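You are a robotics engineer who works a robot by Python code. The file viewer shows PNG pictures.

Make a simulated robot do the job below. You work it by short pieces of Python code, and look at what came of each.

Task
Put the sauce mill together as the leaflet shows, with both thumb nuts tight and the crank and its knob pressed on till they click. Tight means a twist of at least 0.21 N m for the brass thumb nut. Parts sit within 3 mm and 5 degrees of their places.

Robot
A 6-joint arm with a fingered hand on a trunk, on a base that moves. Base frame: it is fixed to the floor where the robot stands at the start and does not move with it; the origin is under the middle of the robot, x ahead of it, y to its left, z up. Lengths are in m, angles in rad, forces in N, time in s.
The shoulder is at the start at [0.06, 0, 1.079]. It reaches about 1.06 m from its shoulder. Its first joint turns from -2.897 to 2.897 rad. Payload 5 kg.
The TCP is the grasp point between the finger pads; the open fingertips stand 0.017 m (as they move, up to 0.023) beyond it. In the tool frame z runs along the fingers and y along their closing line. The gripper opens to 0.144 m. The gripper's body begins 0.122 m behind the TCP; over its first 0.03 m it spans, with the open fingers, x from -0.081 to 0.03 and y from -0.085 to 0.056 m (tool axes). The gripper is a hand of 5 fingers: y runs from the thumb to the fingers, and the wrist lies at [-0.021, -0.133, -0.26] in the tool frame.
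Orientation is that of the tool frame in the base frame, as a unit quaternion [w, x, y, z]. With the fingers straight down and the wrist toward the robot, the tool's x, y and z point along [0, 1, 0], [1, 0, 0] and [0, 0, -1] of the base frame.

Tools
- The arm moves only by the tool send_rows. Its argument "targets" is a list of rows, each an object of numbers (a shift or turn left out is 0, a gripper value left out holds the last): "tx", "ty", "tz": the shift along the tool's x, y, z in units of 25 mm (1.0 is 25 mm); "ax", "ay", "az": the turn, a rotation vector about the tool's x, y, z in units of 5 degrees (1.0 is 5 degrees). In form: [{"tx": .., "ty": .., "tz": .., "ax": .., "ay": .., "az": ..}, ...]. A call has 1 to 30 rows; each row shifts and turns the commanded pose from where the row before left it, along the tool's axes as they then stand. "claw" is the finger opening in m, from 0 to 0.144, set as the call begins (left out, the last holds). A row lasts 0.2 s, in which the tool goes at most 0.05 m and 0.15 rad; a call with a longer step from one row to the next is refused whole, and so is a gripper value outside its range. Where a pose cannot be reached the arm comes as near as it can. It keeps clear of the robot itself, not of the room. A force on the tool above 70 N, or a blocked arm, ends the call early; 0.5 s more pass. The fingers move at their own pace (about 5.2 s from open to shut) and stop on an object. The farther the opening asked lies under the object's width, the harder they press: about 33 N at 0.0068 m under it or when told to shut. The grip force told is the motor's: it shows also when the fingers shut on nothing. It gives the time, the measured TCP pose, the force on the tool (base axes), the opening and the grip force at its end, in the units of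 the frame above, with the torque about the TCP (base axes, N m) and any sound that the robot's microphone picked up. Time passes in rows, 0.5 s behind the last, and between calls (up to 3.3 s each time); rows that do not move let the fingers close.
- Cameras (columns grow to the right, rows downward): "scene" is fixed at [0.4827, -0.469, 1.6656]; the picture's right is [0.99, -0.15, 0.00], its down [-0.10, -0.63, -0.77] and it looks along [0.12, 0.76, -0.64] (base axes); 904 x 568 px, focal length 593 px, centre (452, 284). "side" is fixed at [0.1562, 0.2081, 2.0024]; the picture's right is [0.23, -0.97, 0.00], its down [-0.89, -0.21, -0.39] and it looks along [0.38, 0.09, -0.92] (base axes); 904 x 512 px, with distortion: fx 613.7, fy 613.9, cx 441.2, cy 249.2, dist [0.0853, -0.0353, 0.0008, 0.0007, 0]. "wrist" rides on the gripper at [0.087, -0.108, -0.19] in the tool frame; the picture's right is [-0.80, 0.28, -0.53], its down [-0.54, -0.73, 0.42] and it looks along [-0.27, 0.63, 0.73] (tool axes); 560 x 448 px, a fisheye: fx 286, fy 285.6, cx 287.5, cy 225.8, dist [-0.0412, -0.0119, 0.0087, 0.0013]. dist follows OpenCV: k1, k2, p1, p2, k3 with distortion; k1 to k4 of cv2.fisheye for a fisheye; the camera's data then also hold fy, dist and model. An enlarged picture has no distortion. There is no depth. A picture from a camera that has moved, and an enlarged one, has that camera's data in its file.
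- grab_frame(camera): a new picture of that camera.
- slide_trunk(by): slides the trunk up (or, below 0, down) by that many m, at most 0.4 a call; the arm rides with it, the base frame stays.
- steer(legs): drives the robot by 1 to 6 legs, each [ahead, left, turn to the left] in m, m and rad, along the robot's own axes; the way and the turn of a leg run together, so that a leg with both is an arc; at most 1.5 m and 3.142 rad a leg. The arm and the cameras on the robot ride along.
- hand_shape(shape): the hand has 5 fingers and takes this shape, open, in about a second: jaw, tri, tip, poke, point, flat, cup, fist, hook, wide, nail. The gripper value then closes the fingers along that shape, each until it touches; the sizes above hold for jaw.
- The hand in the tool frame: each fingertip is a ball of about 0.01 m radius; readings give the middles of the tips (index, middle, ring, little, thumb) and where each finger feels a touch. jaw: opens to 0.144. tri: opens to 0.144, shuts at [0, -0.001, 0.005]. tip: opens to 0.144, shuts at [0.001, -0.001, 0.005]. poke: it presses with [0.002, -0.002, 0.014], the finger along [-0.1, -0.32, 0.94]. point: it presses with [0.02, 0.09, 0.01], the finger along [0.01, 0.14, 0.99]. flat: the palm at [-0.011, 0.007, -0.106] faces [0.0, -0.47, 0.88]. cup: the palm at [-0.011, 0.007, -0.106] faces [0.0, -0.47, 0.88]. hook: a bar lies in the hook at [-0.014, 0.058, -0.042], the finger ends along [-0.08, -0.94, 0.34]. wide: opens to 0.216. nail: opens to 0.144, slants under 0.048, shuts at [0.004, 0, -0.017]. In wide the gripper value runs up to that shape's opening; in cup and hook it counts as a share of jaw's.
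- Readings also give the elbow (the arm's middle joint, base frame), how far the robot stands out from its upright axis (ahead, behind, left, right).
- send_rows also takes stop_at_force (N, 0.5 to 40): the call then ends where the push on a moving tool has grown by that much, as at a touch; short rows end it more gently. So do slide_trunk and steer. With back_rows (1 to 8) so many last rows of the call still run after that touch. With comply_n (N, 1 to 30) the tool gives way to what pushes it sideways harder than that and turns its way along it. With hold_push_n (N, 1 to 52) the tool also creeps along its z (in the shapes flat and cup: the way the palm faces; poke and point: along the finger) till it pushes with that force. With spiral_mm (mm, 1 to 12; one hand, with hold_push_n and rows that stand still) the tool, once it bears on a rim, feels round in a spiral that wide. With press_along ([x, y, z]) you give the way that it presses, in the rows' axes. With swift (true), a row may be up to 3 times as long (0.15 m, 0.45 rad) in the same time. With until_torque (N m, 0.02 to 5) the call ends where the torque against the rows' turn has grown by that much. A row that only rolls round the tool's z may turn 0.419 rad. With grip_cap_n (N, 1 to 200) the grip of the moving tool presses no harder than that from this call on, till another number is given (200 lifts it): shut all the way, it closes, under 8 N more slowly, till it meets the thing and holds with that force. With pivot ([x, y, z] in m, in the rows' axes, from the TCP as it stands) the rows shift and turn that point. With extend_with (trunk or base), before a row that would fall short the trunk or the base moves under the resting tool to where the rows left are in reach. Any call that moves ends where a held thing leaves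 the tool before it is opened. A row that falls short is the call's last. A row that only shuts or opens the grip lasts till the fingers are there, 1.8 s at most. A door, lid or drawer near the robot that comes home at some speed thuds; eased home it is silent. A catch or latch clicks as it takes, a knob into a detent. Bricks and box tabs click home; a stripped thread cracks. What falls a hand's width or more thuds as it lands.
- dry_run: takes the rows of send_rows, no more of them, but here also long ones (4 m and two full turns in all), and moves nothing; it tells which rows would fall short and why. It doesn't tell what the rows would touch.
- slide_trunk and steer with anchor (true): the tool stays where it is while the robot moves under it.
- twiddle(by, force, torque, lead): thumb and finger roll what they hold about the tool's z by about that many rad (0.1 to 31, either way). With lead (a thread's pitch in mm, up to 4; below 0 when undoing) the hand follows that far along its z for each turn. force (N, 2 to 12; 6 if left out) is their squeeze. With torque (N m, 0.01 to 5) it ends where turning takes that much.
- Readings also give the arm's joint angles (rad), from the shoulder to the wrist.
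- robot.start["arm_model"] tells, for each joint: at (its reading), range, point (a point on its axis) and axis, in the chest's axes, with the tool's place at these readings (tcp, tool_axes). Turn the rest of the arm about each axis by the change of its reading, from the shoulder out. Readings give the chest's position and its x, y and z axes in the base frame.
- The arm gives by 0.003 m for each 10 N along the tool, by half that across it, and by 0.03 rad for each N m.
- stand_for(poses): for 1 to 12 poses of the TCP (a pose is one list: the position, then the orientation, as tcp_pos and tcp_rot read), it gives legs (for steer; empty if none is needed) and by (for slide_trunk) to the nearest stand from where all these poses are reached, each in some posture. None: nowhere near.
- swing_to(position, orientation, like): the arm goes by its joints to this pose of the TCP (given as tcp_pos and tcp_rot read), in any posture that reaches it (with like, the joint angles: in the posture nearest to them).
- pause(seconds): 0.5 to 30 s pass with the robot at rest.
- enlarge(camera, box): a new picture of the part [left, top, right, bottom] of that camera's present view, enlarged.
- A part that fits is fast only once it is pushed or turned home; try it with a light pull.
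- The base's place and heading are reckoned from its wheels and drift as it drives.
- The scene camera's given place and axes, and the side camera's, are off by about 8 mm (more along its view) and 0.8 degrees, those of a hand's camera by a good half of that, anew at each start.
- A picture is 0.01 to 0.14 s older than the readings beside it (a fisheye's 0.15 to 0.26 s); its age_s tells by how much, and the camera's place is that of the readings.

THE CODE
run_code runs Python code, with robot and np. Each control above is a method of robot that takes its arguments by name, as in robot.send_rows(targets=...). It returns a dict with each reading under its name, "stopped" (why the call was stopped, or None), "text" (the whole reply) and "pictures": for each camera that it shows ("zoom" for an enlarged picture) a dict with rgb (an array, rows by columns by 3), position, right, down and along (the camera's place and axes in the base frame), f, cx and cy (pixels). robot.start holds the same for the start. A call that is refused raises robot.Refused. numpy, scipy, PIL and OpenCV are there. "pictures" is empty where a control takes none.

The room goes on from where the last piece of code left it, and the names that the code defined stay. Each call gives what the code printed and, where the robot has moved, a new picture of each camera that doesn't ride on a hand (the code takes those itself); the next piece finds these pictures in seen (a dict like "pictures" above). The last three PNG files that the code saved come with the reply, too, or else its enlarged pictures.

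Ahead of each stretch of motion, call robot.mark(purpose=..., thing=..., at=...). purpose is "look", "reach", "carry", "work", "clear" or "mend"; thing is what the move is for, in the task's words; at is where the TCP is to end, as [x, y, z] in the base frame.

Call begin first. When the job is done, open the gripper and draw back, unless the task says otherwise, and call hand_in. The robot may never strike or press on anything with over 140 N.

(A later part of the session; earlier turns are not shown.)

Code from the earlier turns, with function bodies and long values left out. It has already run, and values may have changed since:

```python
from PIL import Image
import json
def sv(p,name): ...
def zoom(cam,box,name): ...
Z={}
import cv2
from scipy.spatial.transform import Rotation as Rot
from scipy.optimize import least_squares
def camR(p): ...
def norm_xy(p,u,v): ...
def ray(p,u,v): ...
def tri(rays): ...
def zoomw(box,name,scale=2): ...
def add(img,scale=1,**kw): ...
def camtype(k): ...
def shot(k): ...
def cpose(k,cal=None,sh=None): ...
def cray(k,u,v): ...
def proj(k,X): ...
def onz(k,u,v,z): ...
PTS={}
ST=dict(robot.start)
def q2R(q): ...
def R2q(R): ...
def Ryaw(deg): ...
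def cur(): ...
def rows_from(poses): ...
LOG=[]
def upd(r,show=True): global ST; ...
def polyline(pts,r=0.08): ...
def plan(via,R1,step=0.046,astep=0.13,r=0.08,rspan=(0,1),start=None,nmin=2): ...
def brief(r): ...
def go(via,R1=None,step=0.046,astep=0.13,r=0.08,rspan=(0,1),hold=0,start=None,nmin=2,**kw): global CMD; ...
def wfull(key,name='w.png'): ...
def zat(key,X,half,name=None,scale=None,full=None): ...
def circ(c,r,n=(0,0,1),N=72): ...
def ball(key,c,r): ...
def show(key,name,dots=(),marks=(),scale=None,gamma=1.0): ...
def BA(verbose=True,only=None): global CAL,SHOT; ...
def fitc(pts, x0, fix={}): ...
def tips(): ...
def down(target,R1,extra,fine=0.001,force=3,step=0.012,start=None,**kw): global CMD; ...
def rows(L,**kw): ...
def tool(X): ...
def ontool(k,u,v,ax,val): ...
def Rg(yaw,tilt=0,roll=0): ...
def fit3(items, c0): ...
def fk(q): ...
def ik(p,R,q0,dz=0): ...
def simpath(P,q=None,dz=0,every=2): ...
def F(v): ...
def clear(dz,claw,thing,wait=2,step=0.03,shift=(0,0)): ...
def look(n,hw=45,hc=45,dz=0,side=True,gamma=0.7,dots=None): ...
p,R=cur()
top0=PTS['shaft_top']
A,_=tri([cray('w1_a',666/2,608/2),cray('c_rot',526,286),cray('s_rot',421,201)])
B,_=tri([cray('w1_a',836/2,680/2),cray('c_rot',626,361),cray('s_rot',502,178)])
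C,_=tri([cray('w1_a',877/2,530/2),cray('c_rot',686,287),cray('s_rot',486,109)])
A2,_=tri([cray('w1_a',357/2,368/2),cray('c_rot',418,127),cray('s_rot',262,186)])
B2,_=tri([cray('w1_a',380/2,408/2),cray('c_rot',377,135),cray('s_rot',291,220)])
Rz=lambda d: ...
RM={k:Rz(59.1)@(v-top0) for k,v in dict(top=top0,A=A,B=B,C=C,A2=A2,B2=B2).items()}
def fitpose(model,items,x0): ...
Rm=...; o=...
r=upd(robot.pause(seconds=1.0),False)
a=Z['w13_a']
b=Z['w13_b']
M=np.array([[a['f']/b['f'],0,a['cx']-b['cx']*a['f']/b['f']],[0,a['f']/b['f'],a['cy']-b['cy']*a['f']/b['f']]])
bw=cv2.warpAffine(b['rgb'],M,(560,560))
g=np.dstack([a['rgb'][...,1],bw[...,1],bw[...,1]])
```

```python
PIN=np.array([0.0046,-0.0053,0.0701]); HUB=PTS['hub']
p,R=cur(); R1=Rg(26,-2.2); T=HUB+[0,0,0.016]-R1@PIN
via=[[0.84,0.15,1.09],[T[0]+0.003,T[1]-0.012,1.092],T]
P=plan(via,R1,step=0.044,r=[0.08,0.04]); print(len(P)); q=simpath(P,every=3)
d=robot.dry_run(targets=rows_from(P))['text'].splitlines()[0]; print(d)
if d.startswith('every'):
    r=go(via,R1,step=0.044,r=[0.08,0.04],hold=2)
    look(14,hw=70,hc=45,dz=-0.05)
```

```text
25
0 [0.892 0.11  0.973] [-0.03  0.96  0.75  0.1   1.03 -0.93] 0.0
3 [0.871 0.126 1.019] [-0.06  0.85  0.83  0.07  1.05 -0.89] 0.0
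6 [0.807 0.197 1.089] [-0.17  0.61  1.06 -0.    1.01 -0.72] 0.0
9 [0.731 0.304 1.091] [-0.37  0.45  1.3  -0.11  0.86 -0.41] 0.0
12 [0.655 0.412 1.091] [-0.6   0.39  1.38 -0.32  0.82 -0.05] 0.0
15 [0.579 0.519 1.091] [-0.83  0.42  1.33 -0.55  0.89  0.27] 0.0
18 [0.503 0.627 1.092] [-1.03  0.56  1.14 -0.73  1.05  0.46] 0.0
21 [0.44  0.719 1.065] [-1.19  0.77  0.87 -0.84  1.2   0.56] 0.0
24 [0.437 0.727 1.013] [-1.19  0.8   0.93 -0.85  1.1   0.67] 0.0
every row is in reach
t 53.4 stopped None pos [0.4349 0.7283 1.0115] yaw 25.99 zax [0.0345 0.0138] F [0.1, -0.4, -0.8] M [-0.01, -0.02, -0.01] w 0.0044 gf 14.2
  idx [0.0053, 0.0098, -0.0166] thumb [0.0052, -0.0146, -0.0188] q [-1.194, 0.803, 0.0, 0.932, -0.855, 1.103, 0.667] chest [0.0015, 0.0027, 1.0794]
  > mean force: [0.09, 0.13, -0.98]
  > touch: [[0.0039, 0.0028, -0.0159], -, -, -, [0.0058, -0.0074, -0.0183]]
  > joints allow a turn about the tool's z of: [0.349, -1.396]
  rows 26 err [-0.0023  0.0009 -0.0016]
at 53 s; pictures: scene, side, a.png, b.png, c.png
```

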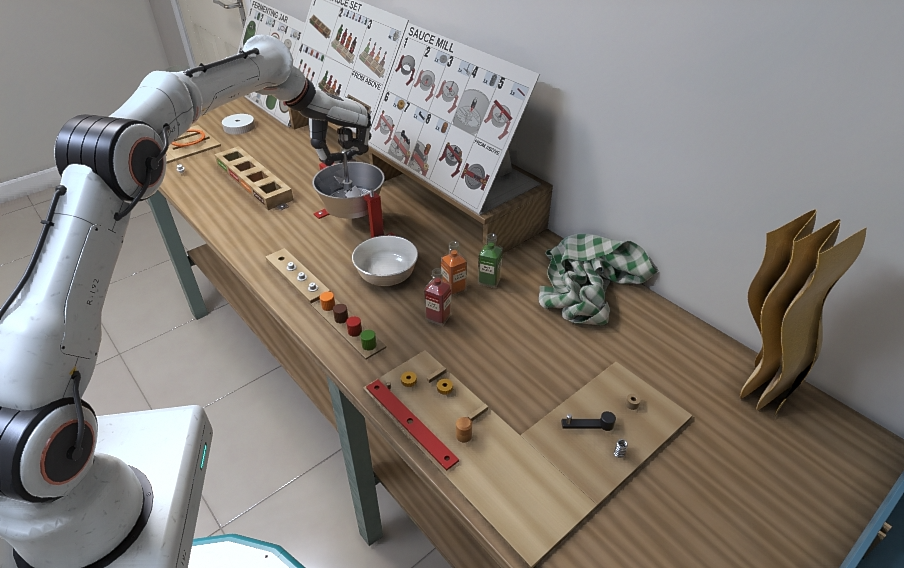

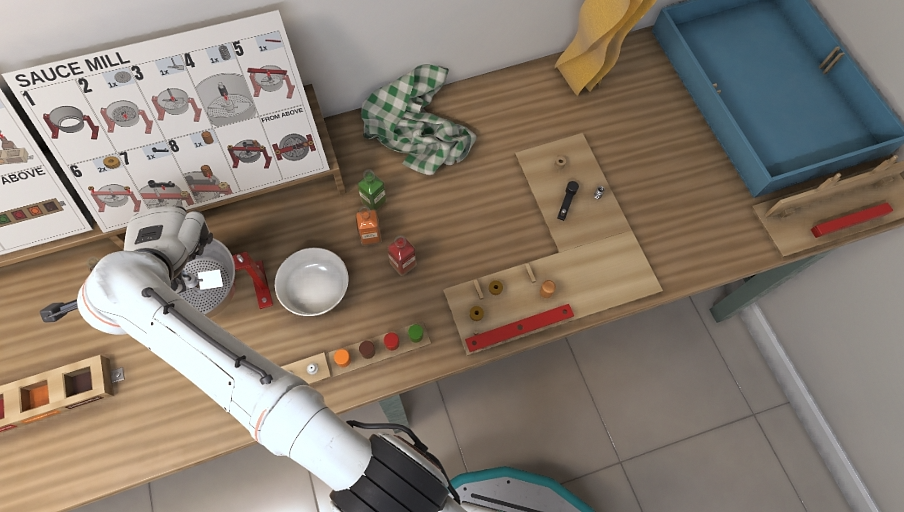

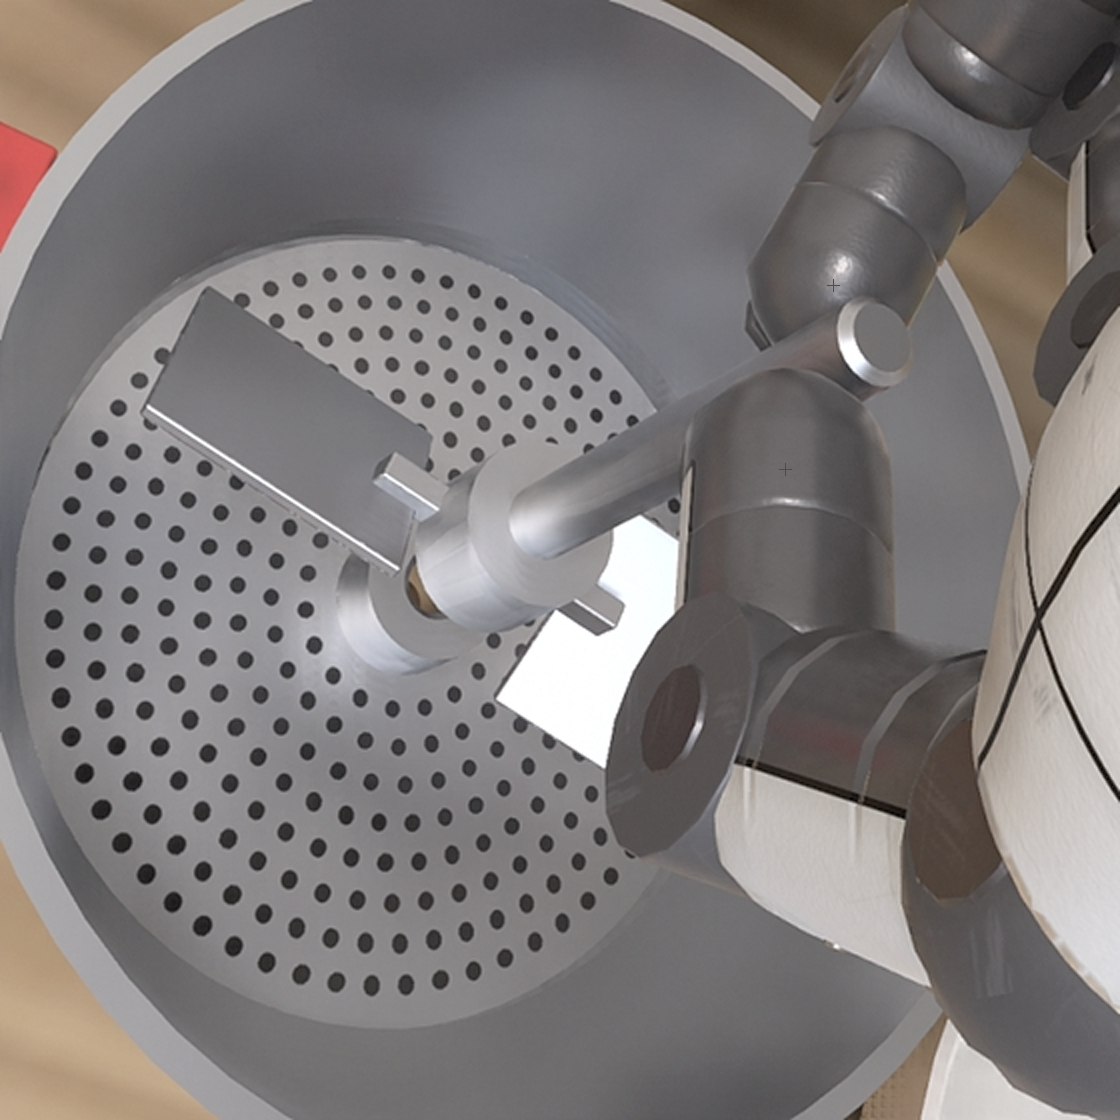

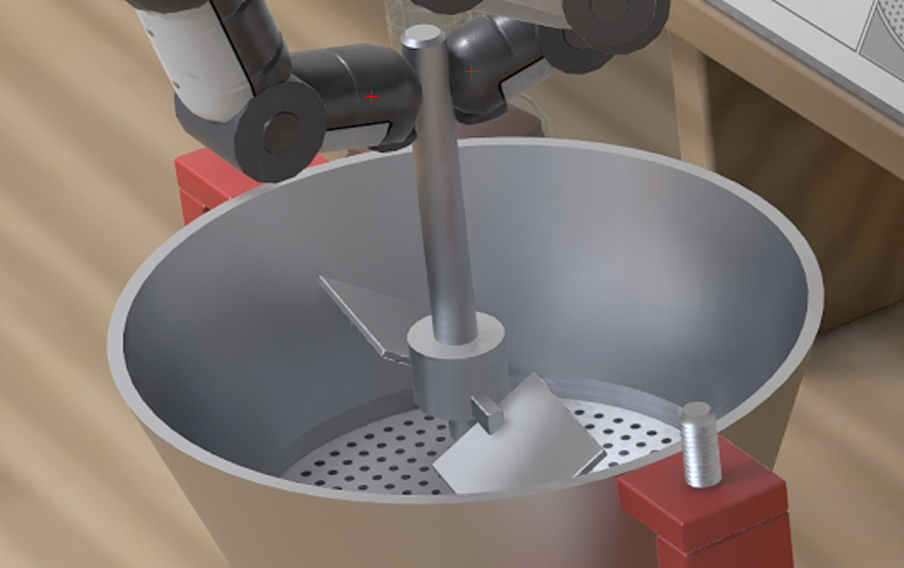

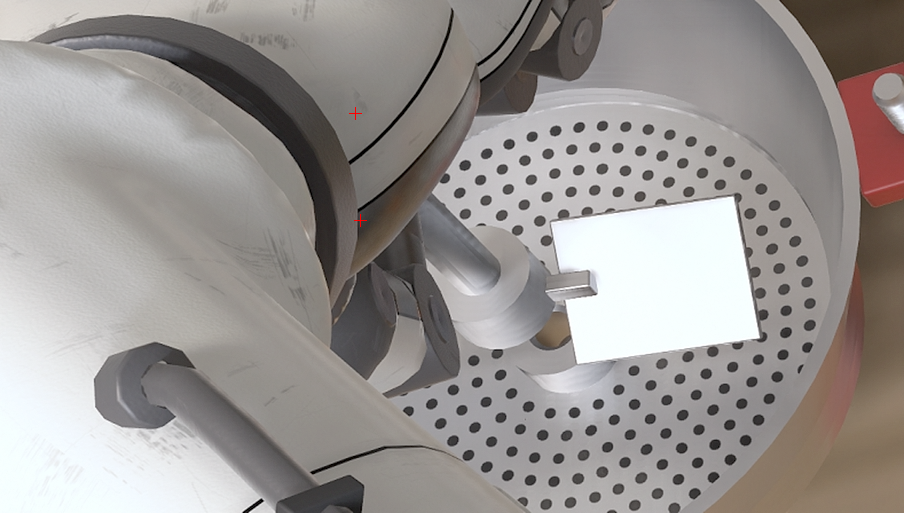

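```python
RM['D']=np.array([0.0133,0.0135,-0.0823]); RM['col']=np.array([0,0,-0.0752])
o,Rm=fitpose(RM,[('w14_a',2,dict(top=(880,338),A2=(206,288),B2=(146,404),A=(497,699))),('c_t14',1,dict(top=(423,31),A=(432,464),C=(602,449),D=(535,373),B2=(322,277),col=(456,335))),('s_t14',1,dict(A=(577,363),B=(759,338),C=(735,197),D=(552,222)))],[.433,.73,1.04,-65])
pin=o+Rm@[0,0,-.1]; print(pin,pin-HUB,tool(pin))
dots=[circ(o+Rm@RM['col'],.011,Rm[:,2]),circ(pin,.0035,Rm[:,2],24),circ(HUB,.0052,N=24),circ(HUB-[0,0,.012],.058),circ(o+Rm@[0,0,-.0905],.011,Rm[:,2])]
for k,f in [('w14_a','a.png'),('c_t14','b.png'),('s_t14','c.png')]: show(k,f,dots)
```

```text
pos [0.4313 0.7321 1.041 ] axis tilt deg [1.267  0.5731] yaw -68.1 res 0.00084
[0.4291 0.7311 0.941 ] [-0.0037  0.0007  0.0142] [ 0.0053 -0.0066  0.0703]
at 53 s; pictures: a.png, b.png, c.png
```

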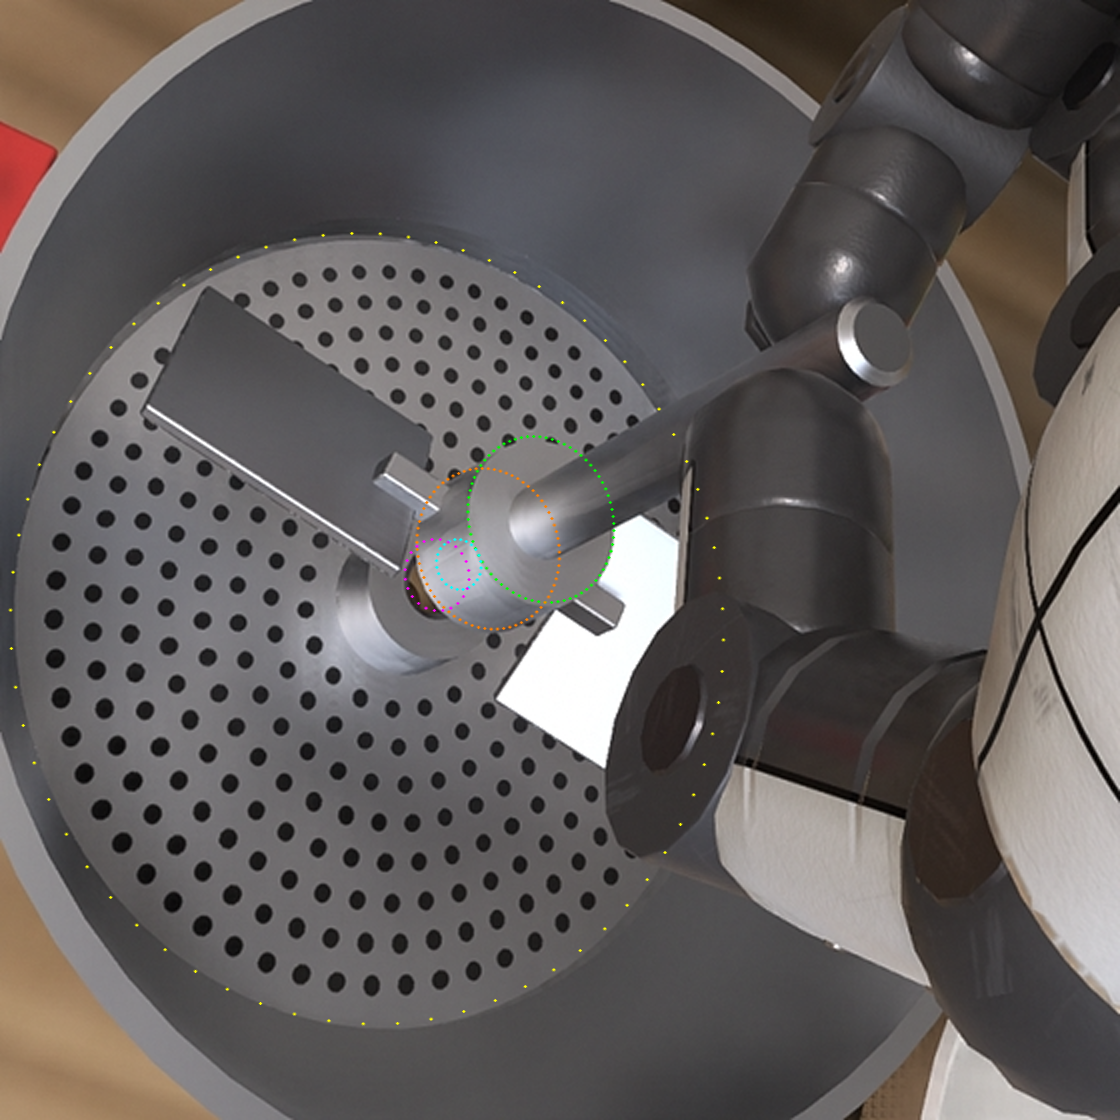

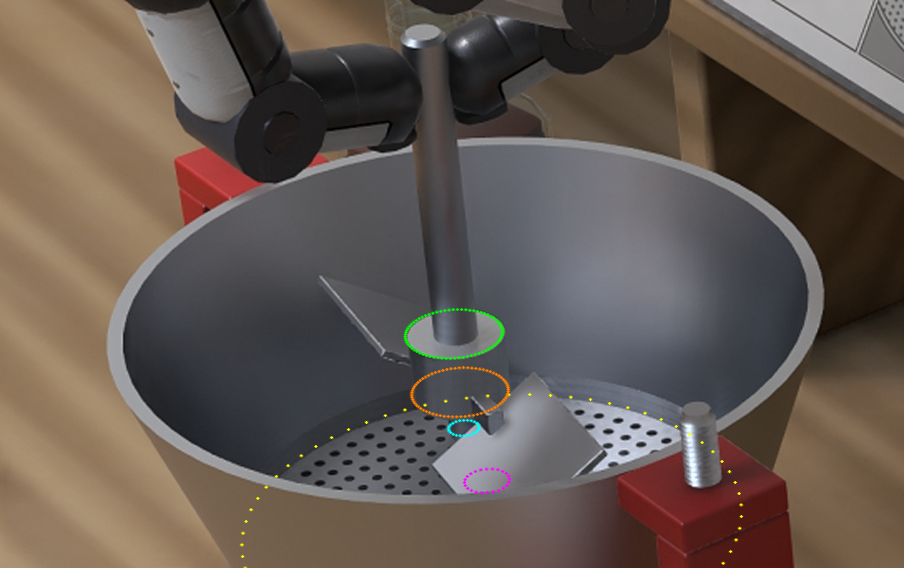

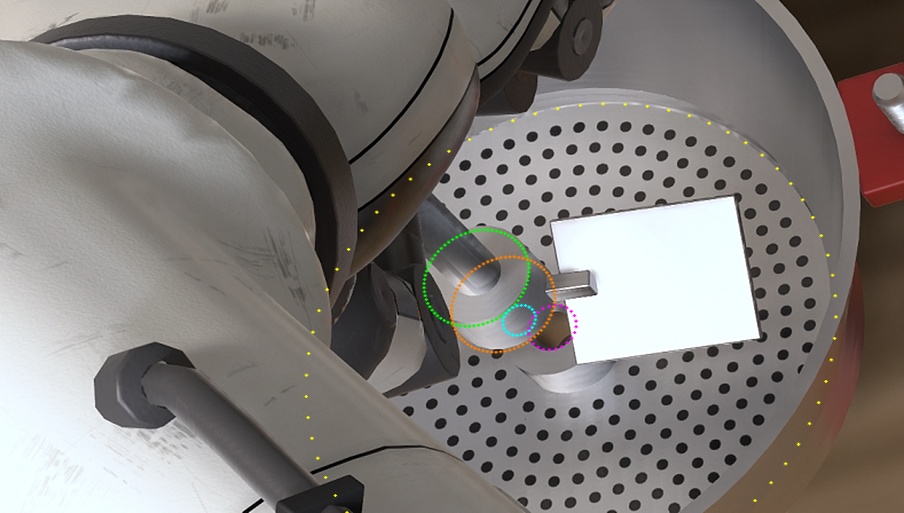

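```python
def retarget(Xnow,Rnow,Xgoal,Rgoal):
    p,R=cur(); Q=Rgoal@Rnow.T
    return np.array(Xgoal)+Q@(p-Xnow),Q@R
T,R1=retarget(pin,Rm,HUB+[0,-0.0002,0.005],Rz(-58.2))
r=down(T,R1,0.018,fine=0.0015,force=4,step=0.004)
look(15,hw=70,hc=45,dz=-0.05,gamma=1)
```

```text
t 55.9 stopped stopped in row 10: the force on the tool changed by as much as was asked; the commanded pose now lies on the row's line, as far along as the tool got pos [0.439  0.7251 0.9982] yaw 35.85 zax [0.0513 0.0344] F [0.5, -0.3, 0.3] M [-0.02, 0.0, -0.01] w 0.0039 gf 14.0
  idx [0.0053, 0.0098, -0.0166] thumb [0.0041, -0.0153, -0.0188] q [-1.159, 0.738, 0.0, 1.08, -0.735, 0.876, 0.574] chest [0.0014, 0.0026, 1.0794]
  > touch: [[0.0044, 0.0035, -0.0159], -, -, -, [0.003, -0.0058, -0.0186]]
  > joints allow a turn about the tool's z of: [0.698, -1.222]
  > stopped in row 10: the force on the tool changed by as much as was asked; the commanded pose now lies on the row's line, as far along as the tool got
  rows 16 rel target [ 0.0014 -0.0024 -0.0042] tips [0.443  0.7346 1.0154] [0.4233 0.7188 1.016 ]
at 56 s; pictures: scene, side, a.png, b.png, c.png
```

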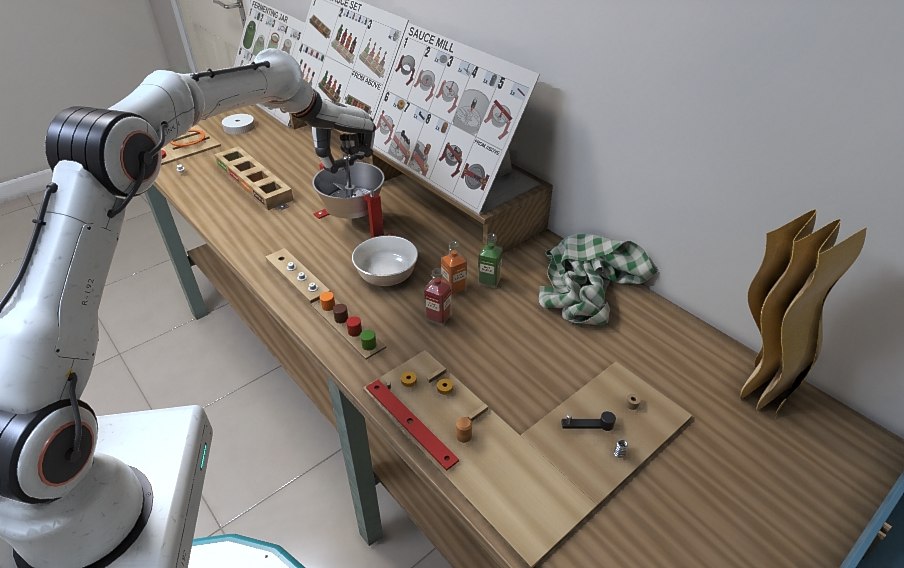

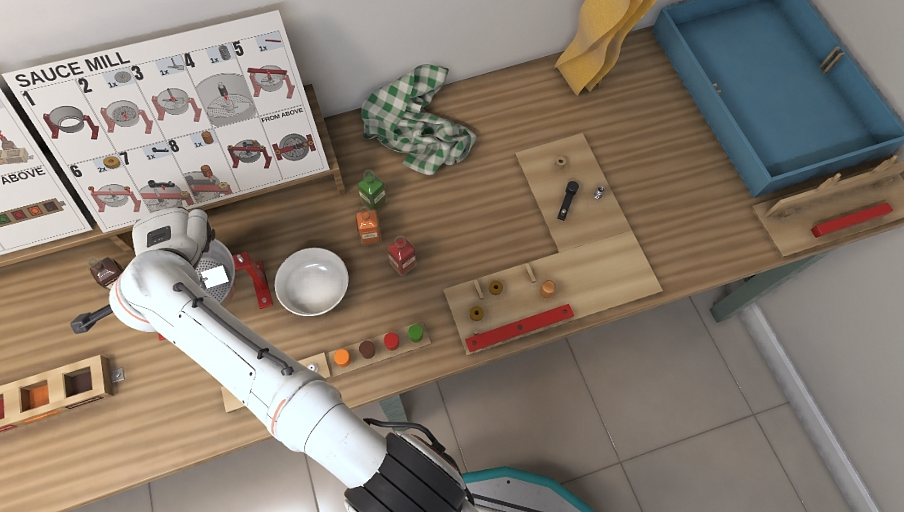

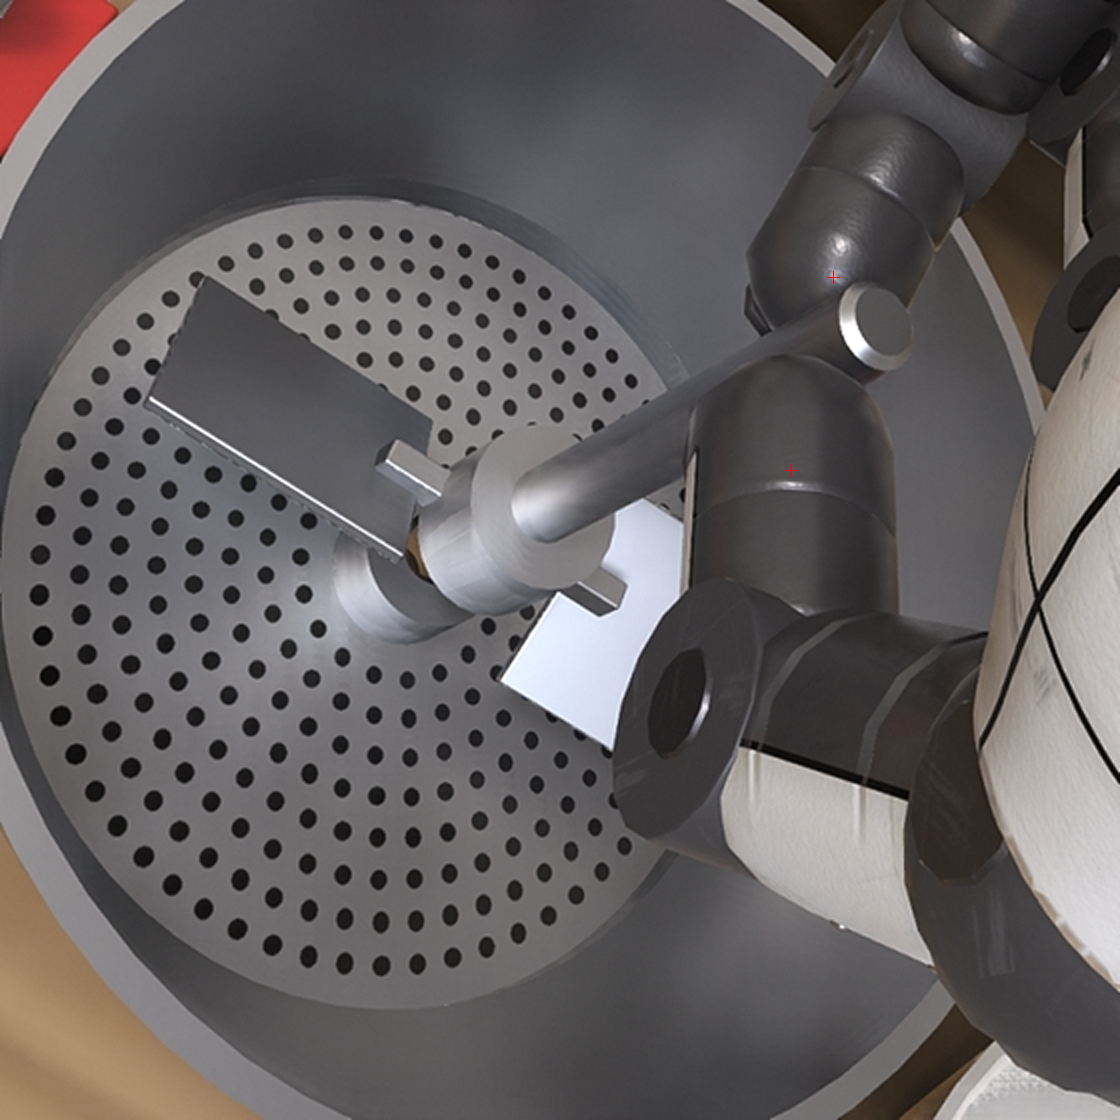

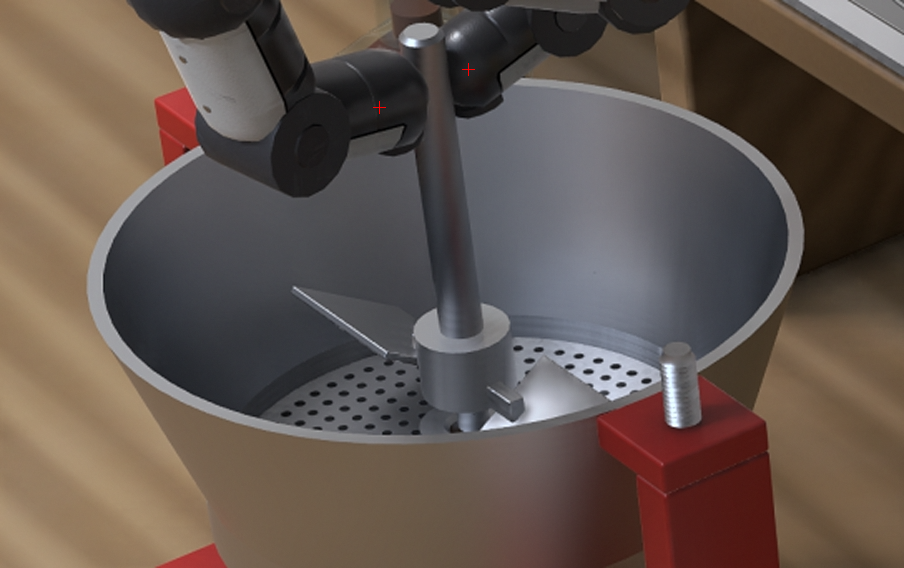

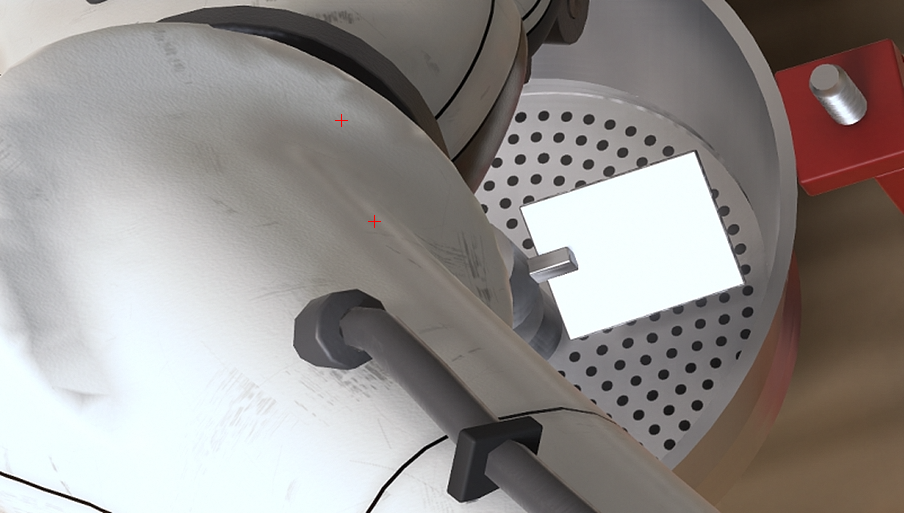

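```python
o,Rm=fitpose(RM,[('w15_a',2,dict(top=(883,322),A2=(203,275),B2=(150,396),A=(501,678))),('c_t15',1,dict(top=(421,30),D=(543,353),B2=(295,287),col=(462,327))),('s_t15',1,dict(A=(570,338),B=(744,283),C=(696,151),D=(521,207)))],[.433,.73,1.03,-58])
pin=o+Rm@[0,0,-.1]; print(pin,pin-HUB,tool(pin))
for L in LOG[-16:]:
    a,B=fk(L['joint angles']); ch=np.array(L['chest position']); CA=np.array(L['chest axes']).T
    print(L['t'],np.array(L['tcp_pos']),np.array(L['tcp_pos'])-(CA@a+ch),L['joint angles'],L['chest axes'][0])
```

```text
pos [0.434  0.7281 1.0285] axis tilt deg [-0.003  -0.2617] yaw -56.8 res 0.00098
[0.434  0.7286 0.9285] [ 0.0012 -0.0018  0.0017] [ 0.0059 -0.0063  0.0694]
9.8 [ 0.7001 -0.0003  0.8731] [-0.     -0.0011 -0.0009] [0.103, 0.429, 0.0, 1.908, 0.887, 0.283, -1.257] [1.0, 0.0, -0.0008]
10.7 [ 0.6986 -0.0031  0.881 ] [-0.0001 -0.0021 -0.0014] [0.098, 0.424, 0.0, 1.869, 0.595, 0.339, -0.993] [1.0, 0.0, -0.0012]
11.7 [ 0.6986 -0.003   0.881 ] [-0.0002 -0.002  -0.0015] [0.098, 0.424, 0.0, 1.869, 0.595, 0.339, -0.993] [1.0, 0.0, -0.0013]
14.3 [ 0.6986 -0.003   0.8809] [-0.0002 -0.002  -0.0016] [0.098, 0.424, 0.0, 1.869, 0.595, 0.339, -0.993] [1.0, 0.0, -0.0013]
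17.9 [ 0.6978 -0.0045  0.8473] [-0.0006 -0.0002 -0.0003] [0.017, 0.457, 0.0, 1.929, -0.059, 0.101, -0.276] [1.0, 0.0, -0.0012]
21.2 [ 0.6987 -0.0075  0.8462] [-0.0004 -0.001  -0.0002] [0.021, 0.461, 0.0, 1.927, -0.038, 0.098, -0.297] [1.0, 0.0, -0.001]
23.3 [ 0.6991 -0.0066  0.8745] [ 0.0007  0.0001 -0.0007] [0.021, 0.407, 0.0, 1.92, -0.051, 0.171, -0.323] [1.0, 0.0, -0.0013]
28.9 [0.4375 0.7291 1.006 ] [-0.0013 -0.0007  0.0012] [-1.162, 0.805, 0.0, 0.932, -0.654, 0.974, 0.12] [1.0, 0.0001, -0.0005]
34.7 [0.4399 0.7287 0.9086] [-0.0007  0.0003 -0.0017] [-1.159, 0.859, 0.0, 1.075, -0.684, 0.752, 0.309] [1.0, 0.0, -0.0006]
37.7 [0.4397 0.7292 0.9944] [-0.001  -0.0003  0.0005] [-1.159, 0.805, 0.0, 0.96, -0.651, 0.935, 0.143] [1.0, 0.0, -0.0006]
43.1 [0.891  0.1103 0.9289] [ 0.0003 -0.0003 -0.0014] [-0.033, 0.972, 0.0, 0.829, 0.168, 0.927, -0.946] [1.0, 0.0, -0.002]
44.6 [0.8903 0.1101 0.9285] [-0.0017 -0.0007 -0.0009] [-0.033, 0.979, 0.0, 0.819, 0.166, 0.93, -0.942] [1.0, 0.0, -0.002]
46.1 [0.8915 0.1098 0.9735] [-0.0011 -0.0002 -0.0011] [-0.033, 0.96, 0.0, 0.742, 0.099, 1.035, -0.927] [1.0, 0.0, -0.002]
47.1 [0.8915 0.11   0.9732] [-0.001  -0.0003 -0.0006] [-0.033, 0.962, 0.0, 0.74, 0.099, 1.037, -0.927] [1.0, 0.0, -0.0021]
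53.4 [0.4349 0.7283 1.0115] [-0.001  -0.0009 -0.0007] [-1.194, 0.803, 0.0, 0.932, -0.855, 1.103, 0.667] [1.0, 0.0, -0.0005]
55.9 [0.439  0.7251 0.9982] [-0.0007 -0.0006 -0.0014] [-1.159, 0.738, 0.0, 1.08, -0.735, 0.876, 0.574] [1.0, 0.0, -0.0005]
at 56 s; pictures: none, as the robot has not moved
```

```python
p,R=cur(); goal=p+[-0.0012,0.0018,0]
r=go([goal+[0,0,0.001]],R,nmin=1)
p,R=cur(); e=goal-p; e[2]=0; print(e)
r=down(p+e*0.7-[0,0,0.002],R,0.0135,fine=0.0015,force=4,step=0.002)
look(16,hw=70,hc=45,dz=-0.05,gamma=1)
```

```text
t 56.3 stopped None pos [0.4378 0.7271 0.9986] yaw 35.85 zax [0.0513 0.0344] F [0.1, 0.1, -0.3] M [-0.01, -0.01, 0.02] w 0.0038 gf 13.6
  idx [0.0053, 0.0098, -0.0166] thumb [0.0041, -0.0153, -0.0188] q [-1.161, 0.742, 0.0, 1.072, -0.735, 0.881, 0.572] chest [0.0015, 0.0027, 1.0794]
  > touch: [[0.0047, 0.0034, -0.0158], -, -, -, [0.0044, -0.0061, -0.0169]]
  > joints allow a turn about the tool's z of: [0.698, -1.222]
  rows 1 err [ 0.      0.0002 -0.0006]
[ 0.     -0.0002  0.    ]
t 59.3 stopped stopped in row 11: the force on the tool changed by as much as was asked; the commanded pose now lies on the row's line, as far along as the tool got pos [0.4386 0.7285 0.9873] yaw 35.85 zax [0.0513 0.0344] F [-0.8, -0.2, 0.2] M [-0.02, 0.02, -0.03] w 0.0038 gf 14.4
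  idx [0.0053, 0.0098, -0.0166] thumb [0.0041, -0.0153, -0.0188] q [-1.162, 0.75, 0.0, 1.084, -0.742, 0.859, 0.595] chest [0.0015, 0.0026, 1.0794]
  > touch: [[0.0041, 0.0041, -0.016], -, -, -, [0.004, -0.0052, -0.0179]]
  > joints allow a turn about the tool's z of: [0.698, -1.222]
  > stopped in row 11: the force on the tool changed by as much as was asked; the commanded pose now lies on the row's line, as far along as the tool got
  rows 11 rel target [ 0.0008  0.0015 -0.0093] tips [0.4426 0.738  1.0045] [0.4229 0.7222 1.0051]
at 59 s; pictures: scene, side, a.png, b.png, c.png
```

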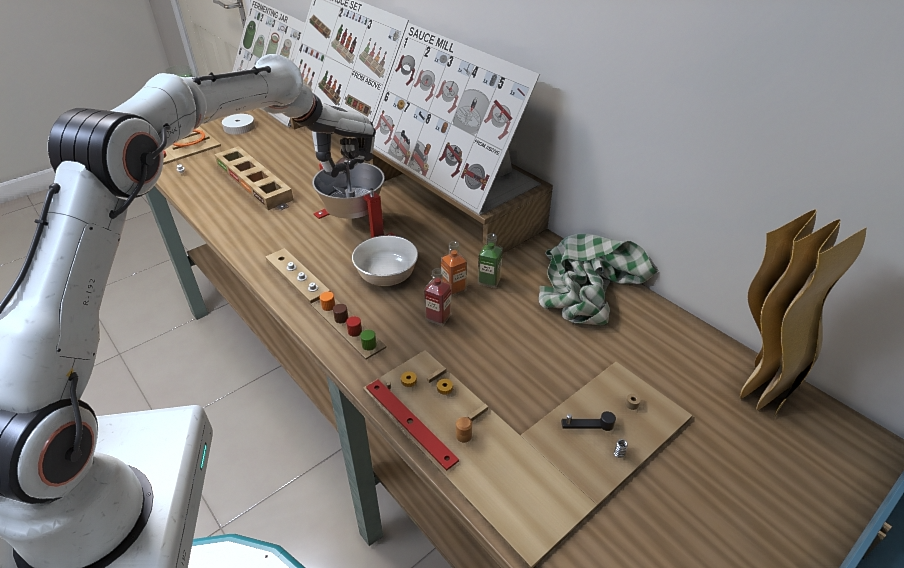

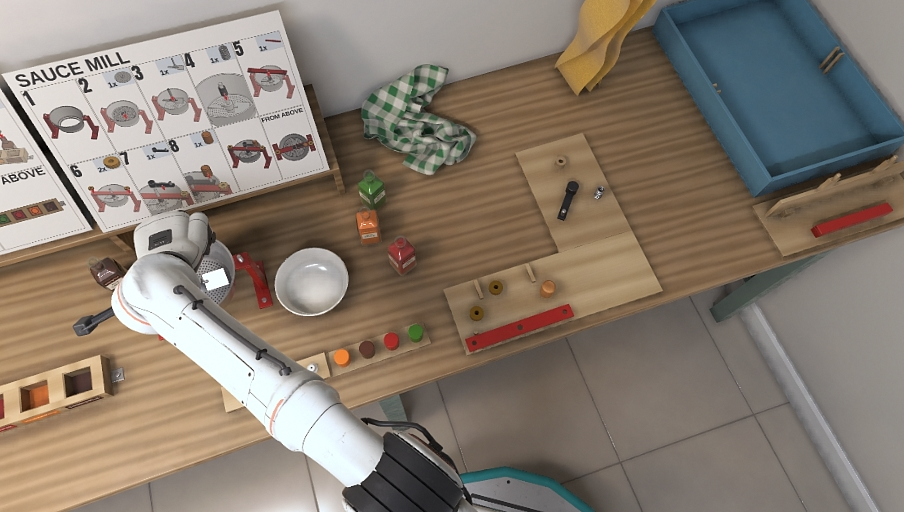

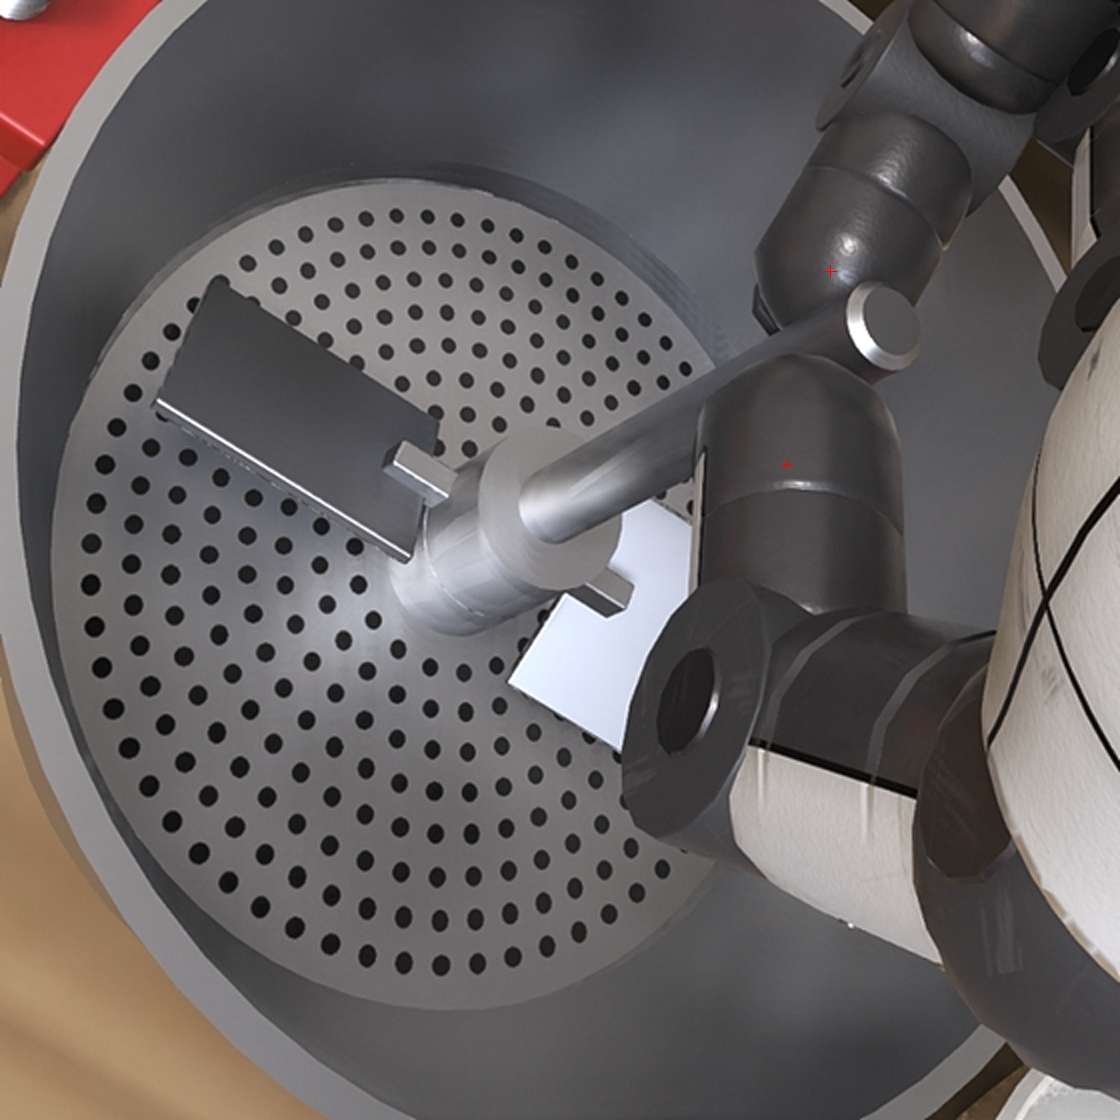

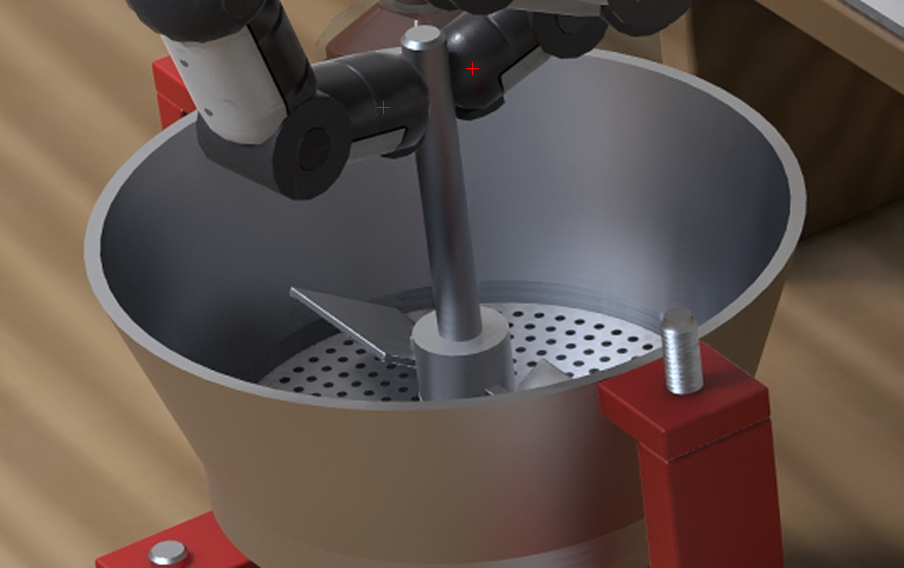

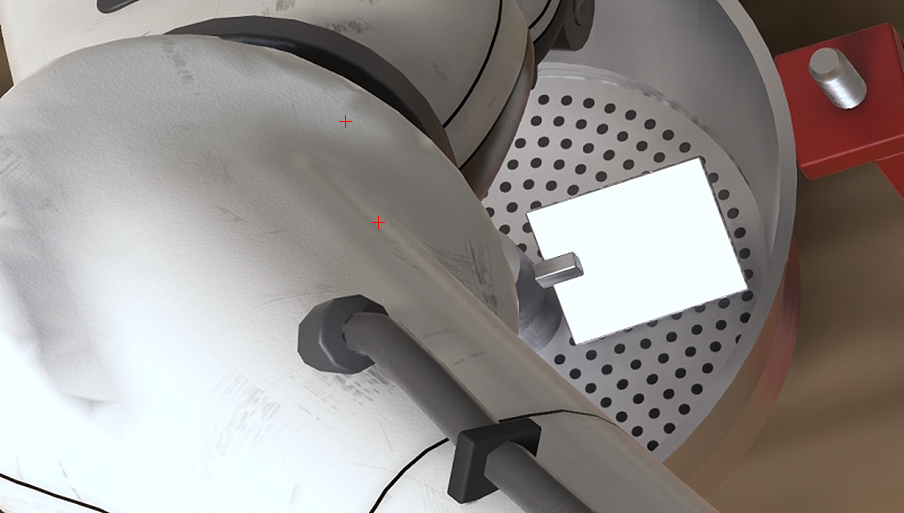

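```python
r=clear(0.045,0.034,'rotor',wait=3,step=0.02)
import time
def cmdpose(n=10):
    rng=np.random.default_rng(0); p,R=cur(); Ds=[]
    for i in range(n):
        t=rng.uniform(-.01,.01,3)+[0,-0.01-0.12*(i%2),0]; 
        d=robot.dry_run(targets=[dict(tx=t[0]/.025,ty=t[1]/.025,tz=t[2]/.025)])
        L=[l for l in d['text'].splitlines() if l.startswith('fingertips')][0]
        Ds.append((t,np.array(json.loads(L[L.index('[['):]))))
    ft=np.array(ST['fingertips'])
    def res(x):
        Rc=R@Rot.from_rotvec(x[3:]).as_matrix()
        return np.r_[np.concatenate([(p+x[:3]+(ft+t)@Rc.T-Y).ravel() for t,Y in Ds]),x[3:]*0.3]
    s=least_squares(res,np.zeros(6)); print('cmd-meas',s.x,'rms',np.sqrt((s.fun**2).mean()).round(5))
    return p+s.x[:3],R@Rot.from_rotvec(s.x[3:]).as_matrix()
t0=time.time(); c=cmdpose(); print(time.time()-t0)
look(17,hw=80,hc=45,dz=-0.06,gamma=1,side=False)
print(PTS['spring_top'])
```

```text
t 62.3 stopped None pos [0.4387 0.7283 1.034 ] yaw 35.85 zax [0.0522 0.0362] F [0.6, -0.8, -0.2] M [-0.03, 0.01, -0.01] w 0.0345 gf 0.1
  idx [0.003, 0.0279, -0.017] thumb [0.0035, -0.0278, -0.0178] q [-1.161, 0.73, 0.0, 1.005, -0.724, 0.962, 0.497] chest [0.0015, 0.0026, 1.0794]
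  > joints allow a turn about the tool's z of: [0.524, -1.222]
cmd-meas [-0.0011 -0.0012 -0.0012  0.0005 -0.0039 -0.0016] rms 0.00045
0.5302331447601318
[0.8324 0.0245 0.8776]
at 62 s; pictures: scene, side, a.png, b.png
```

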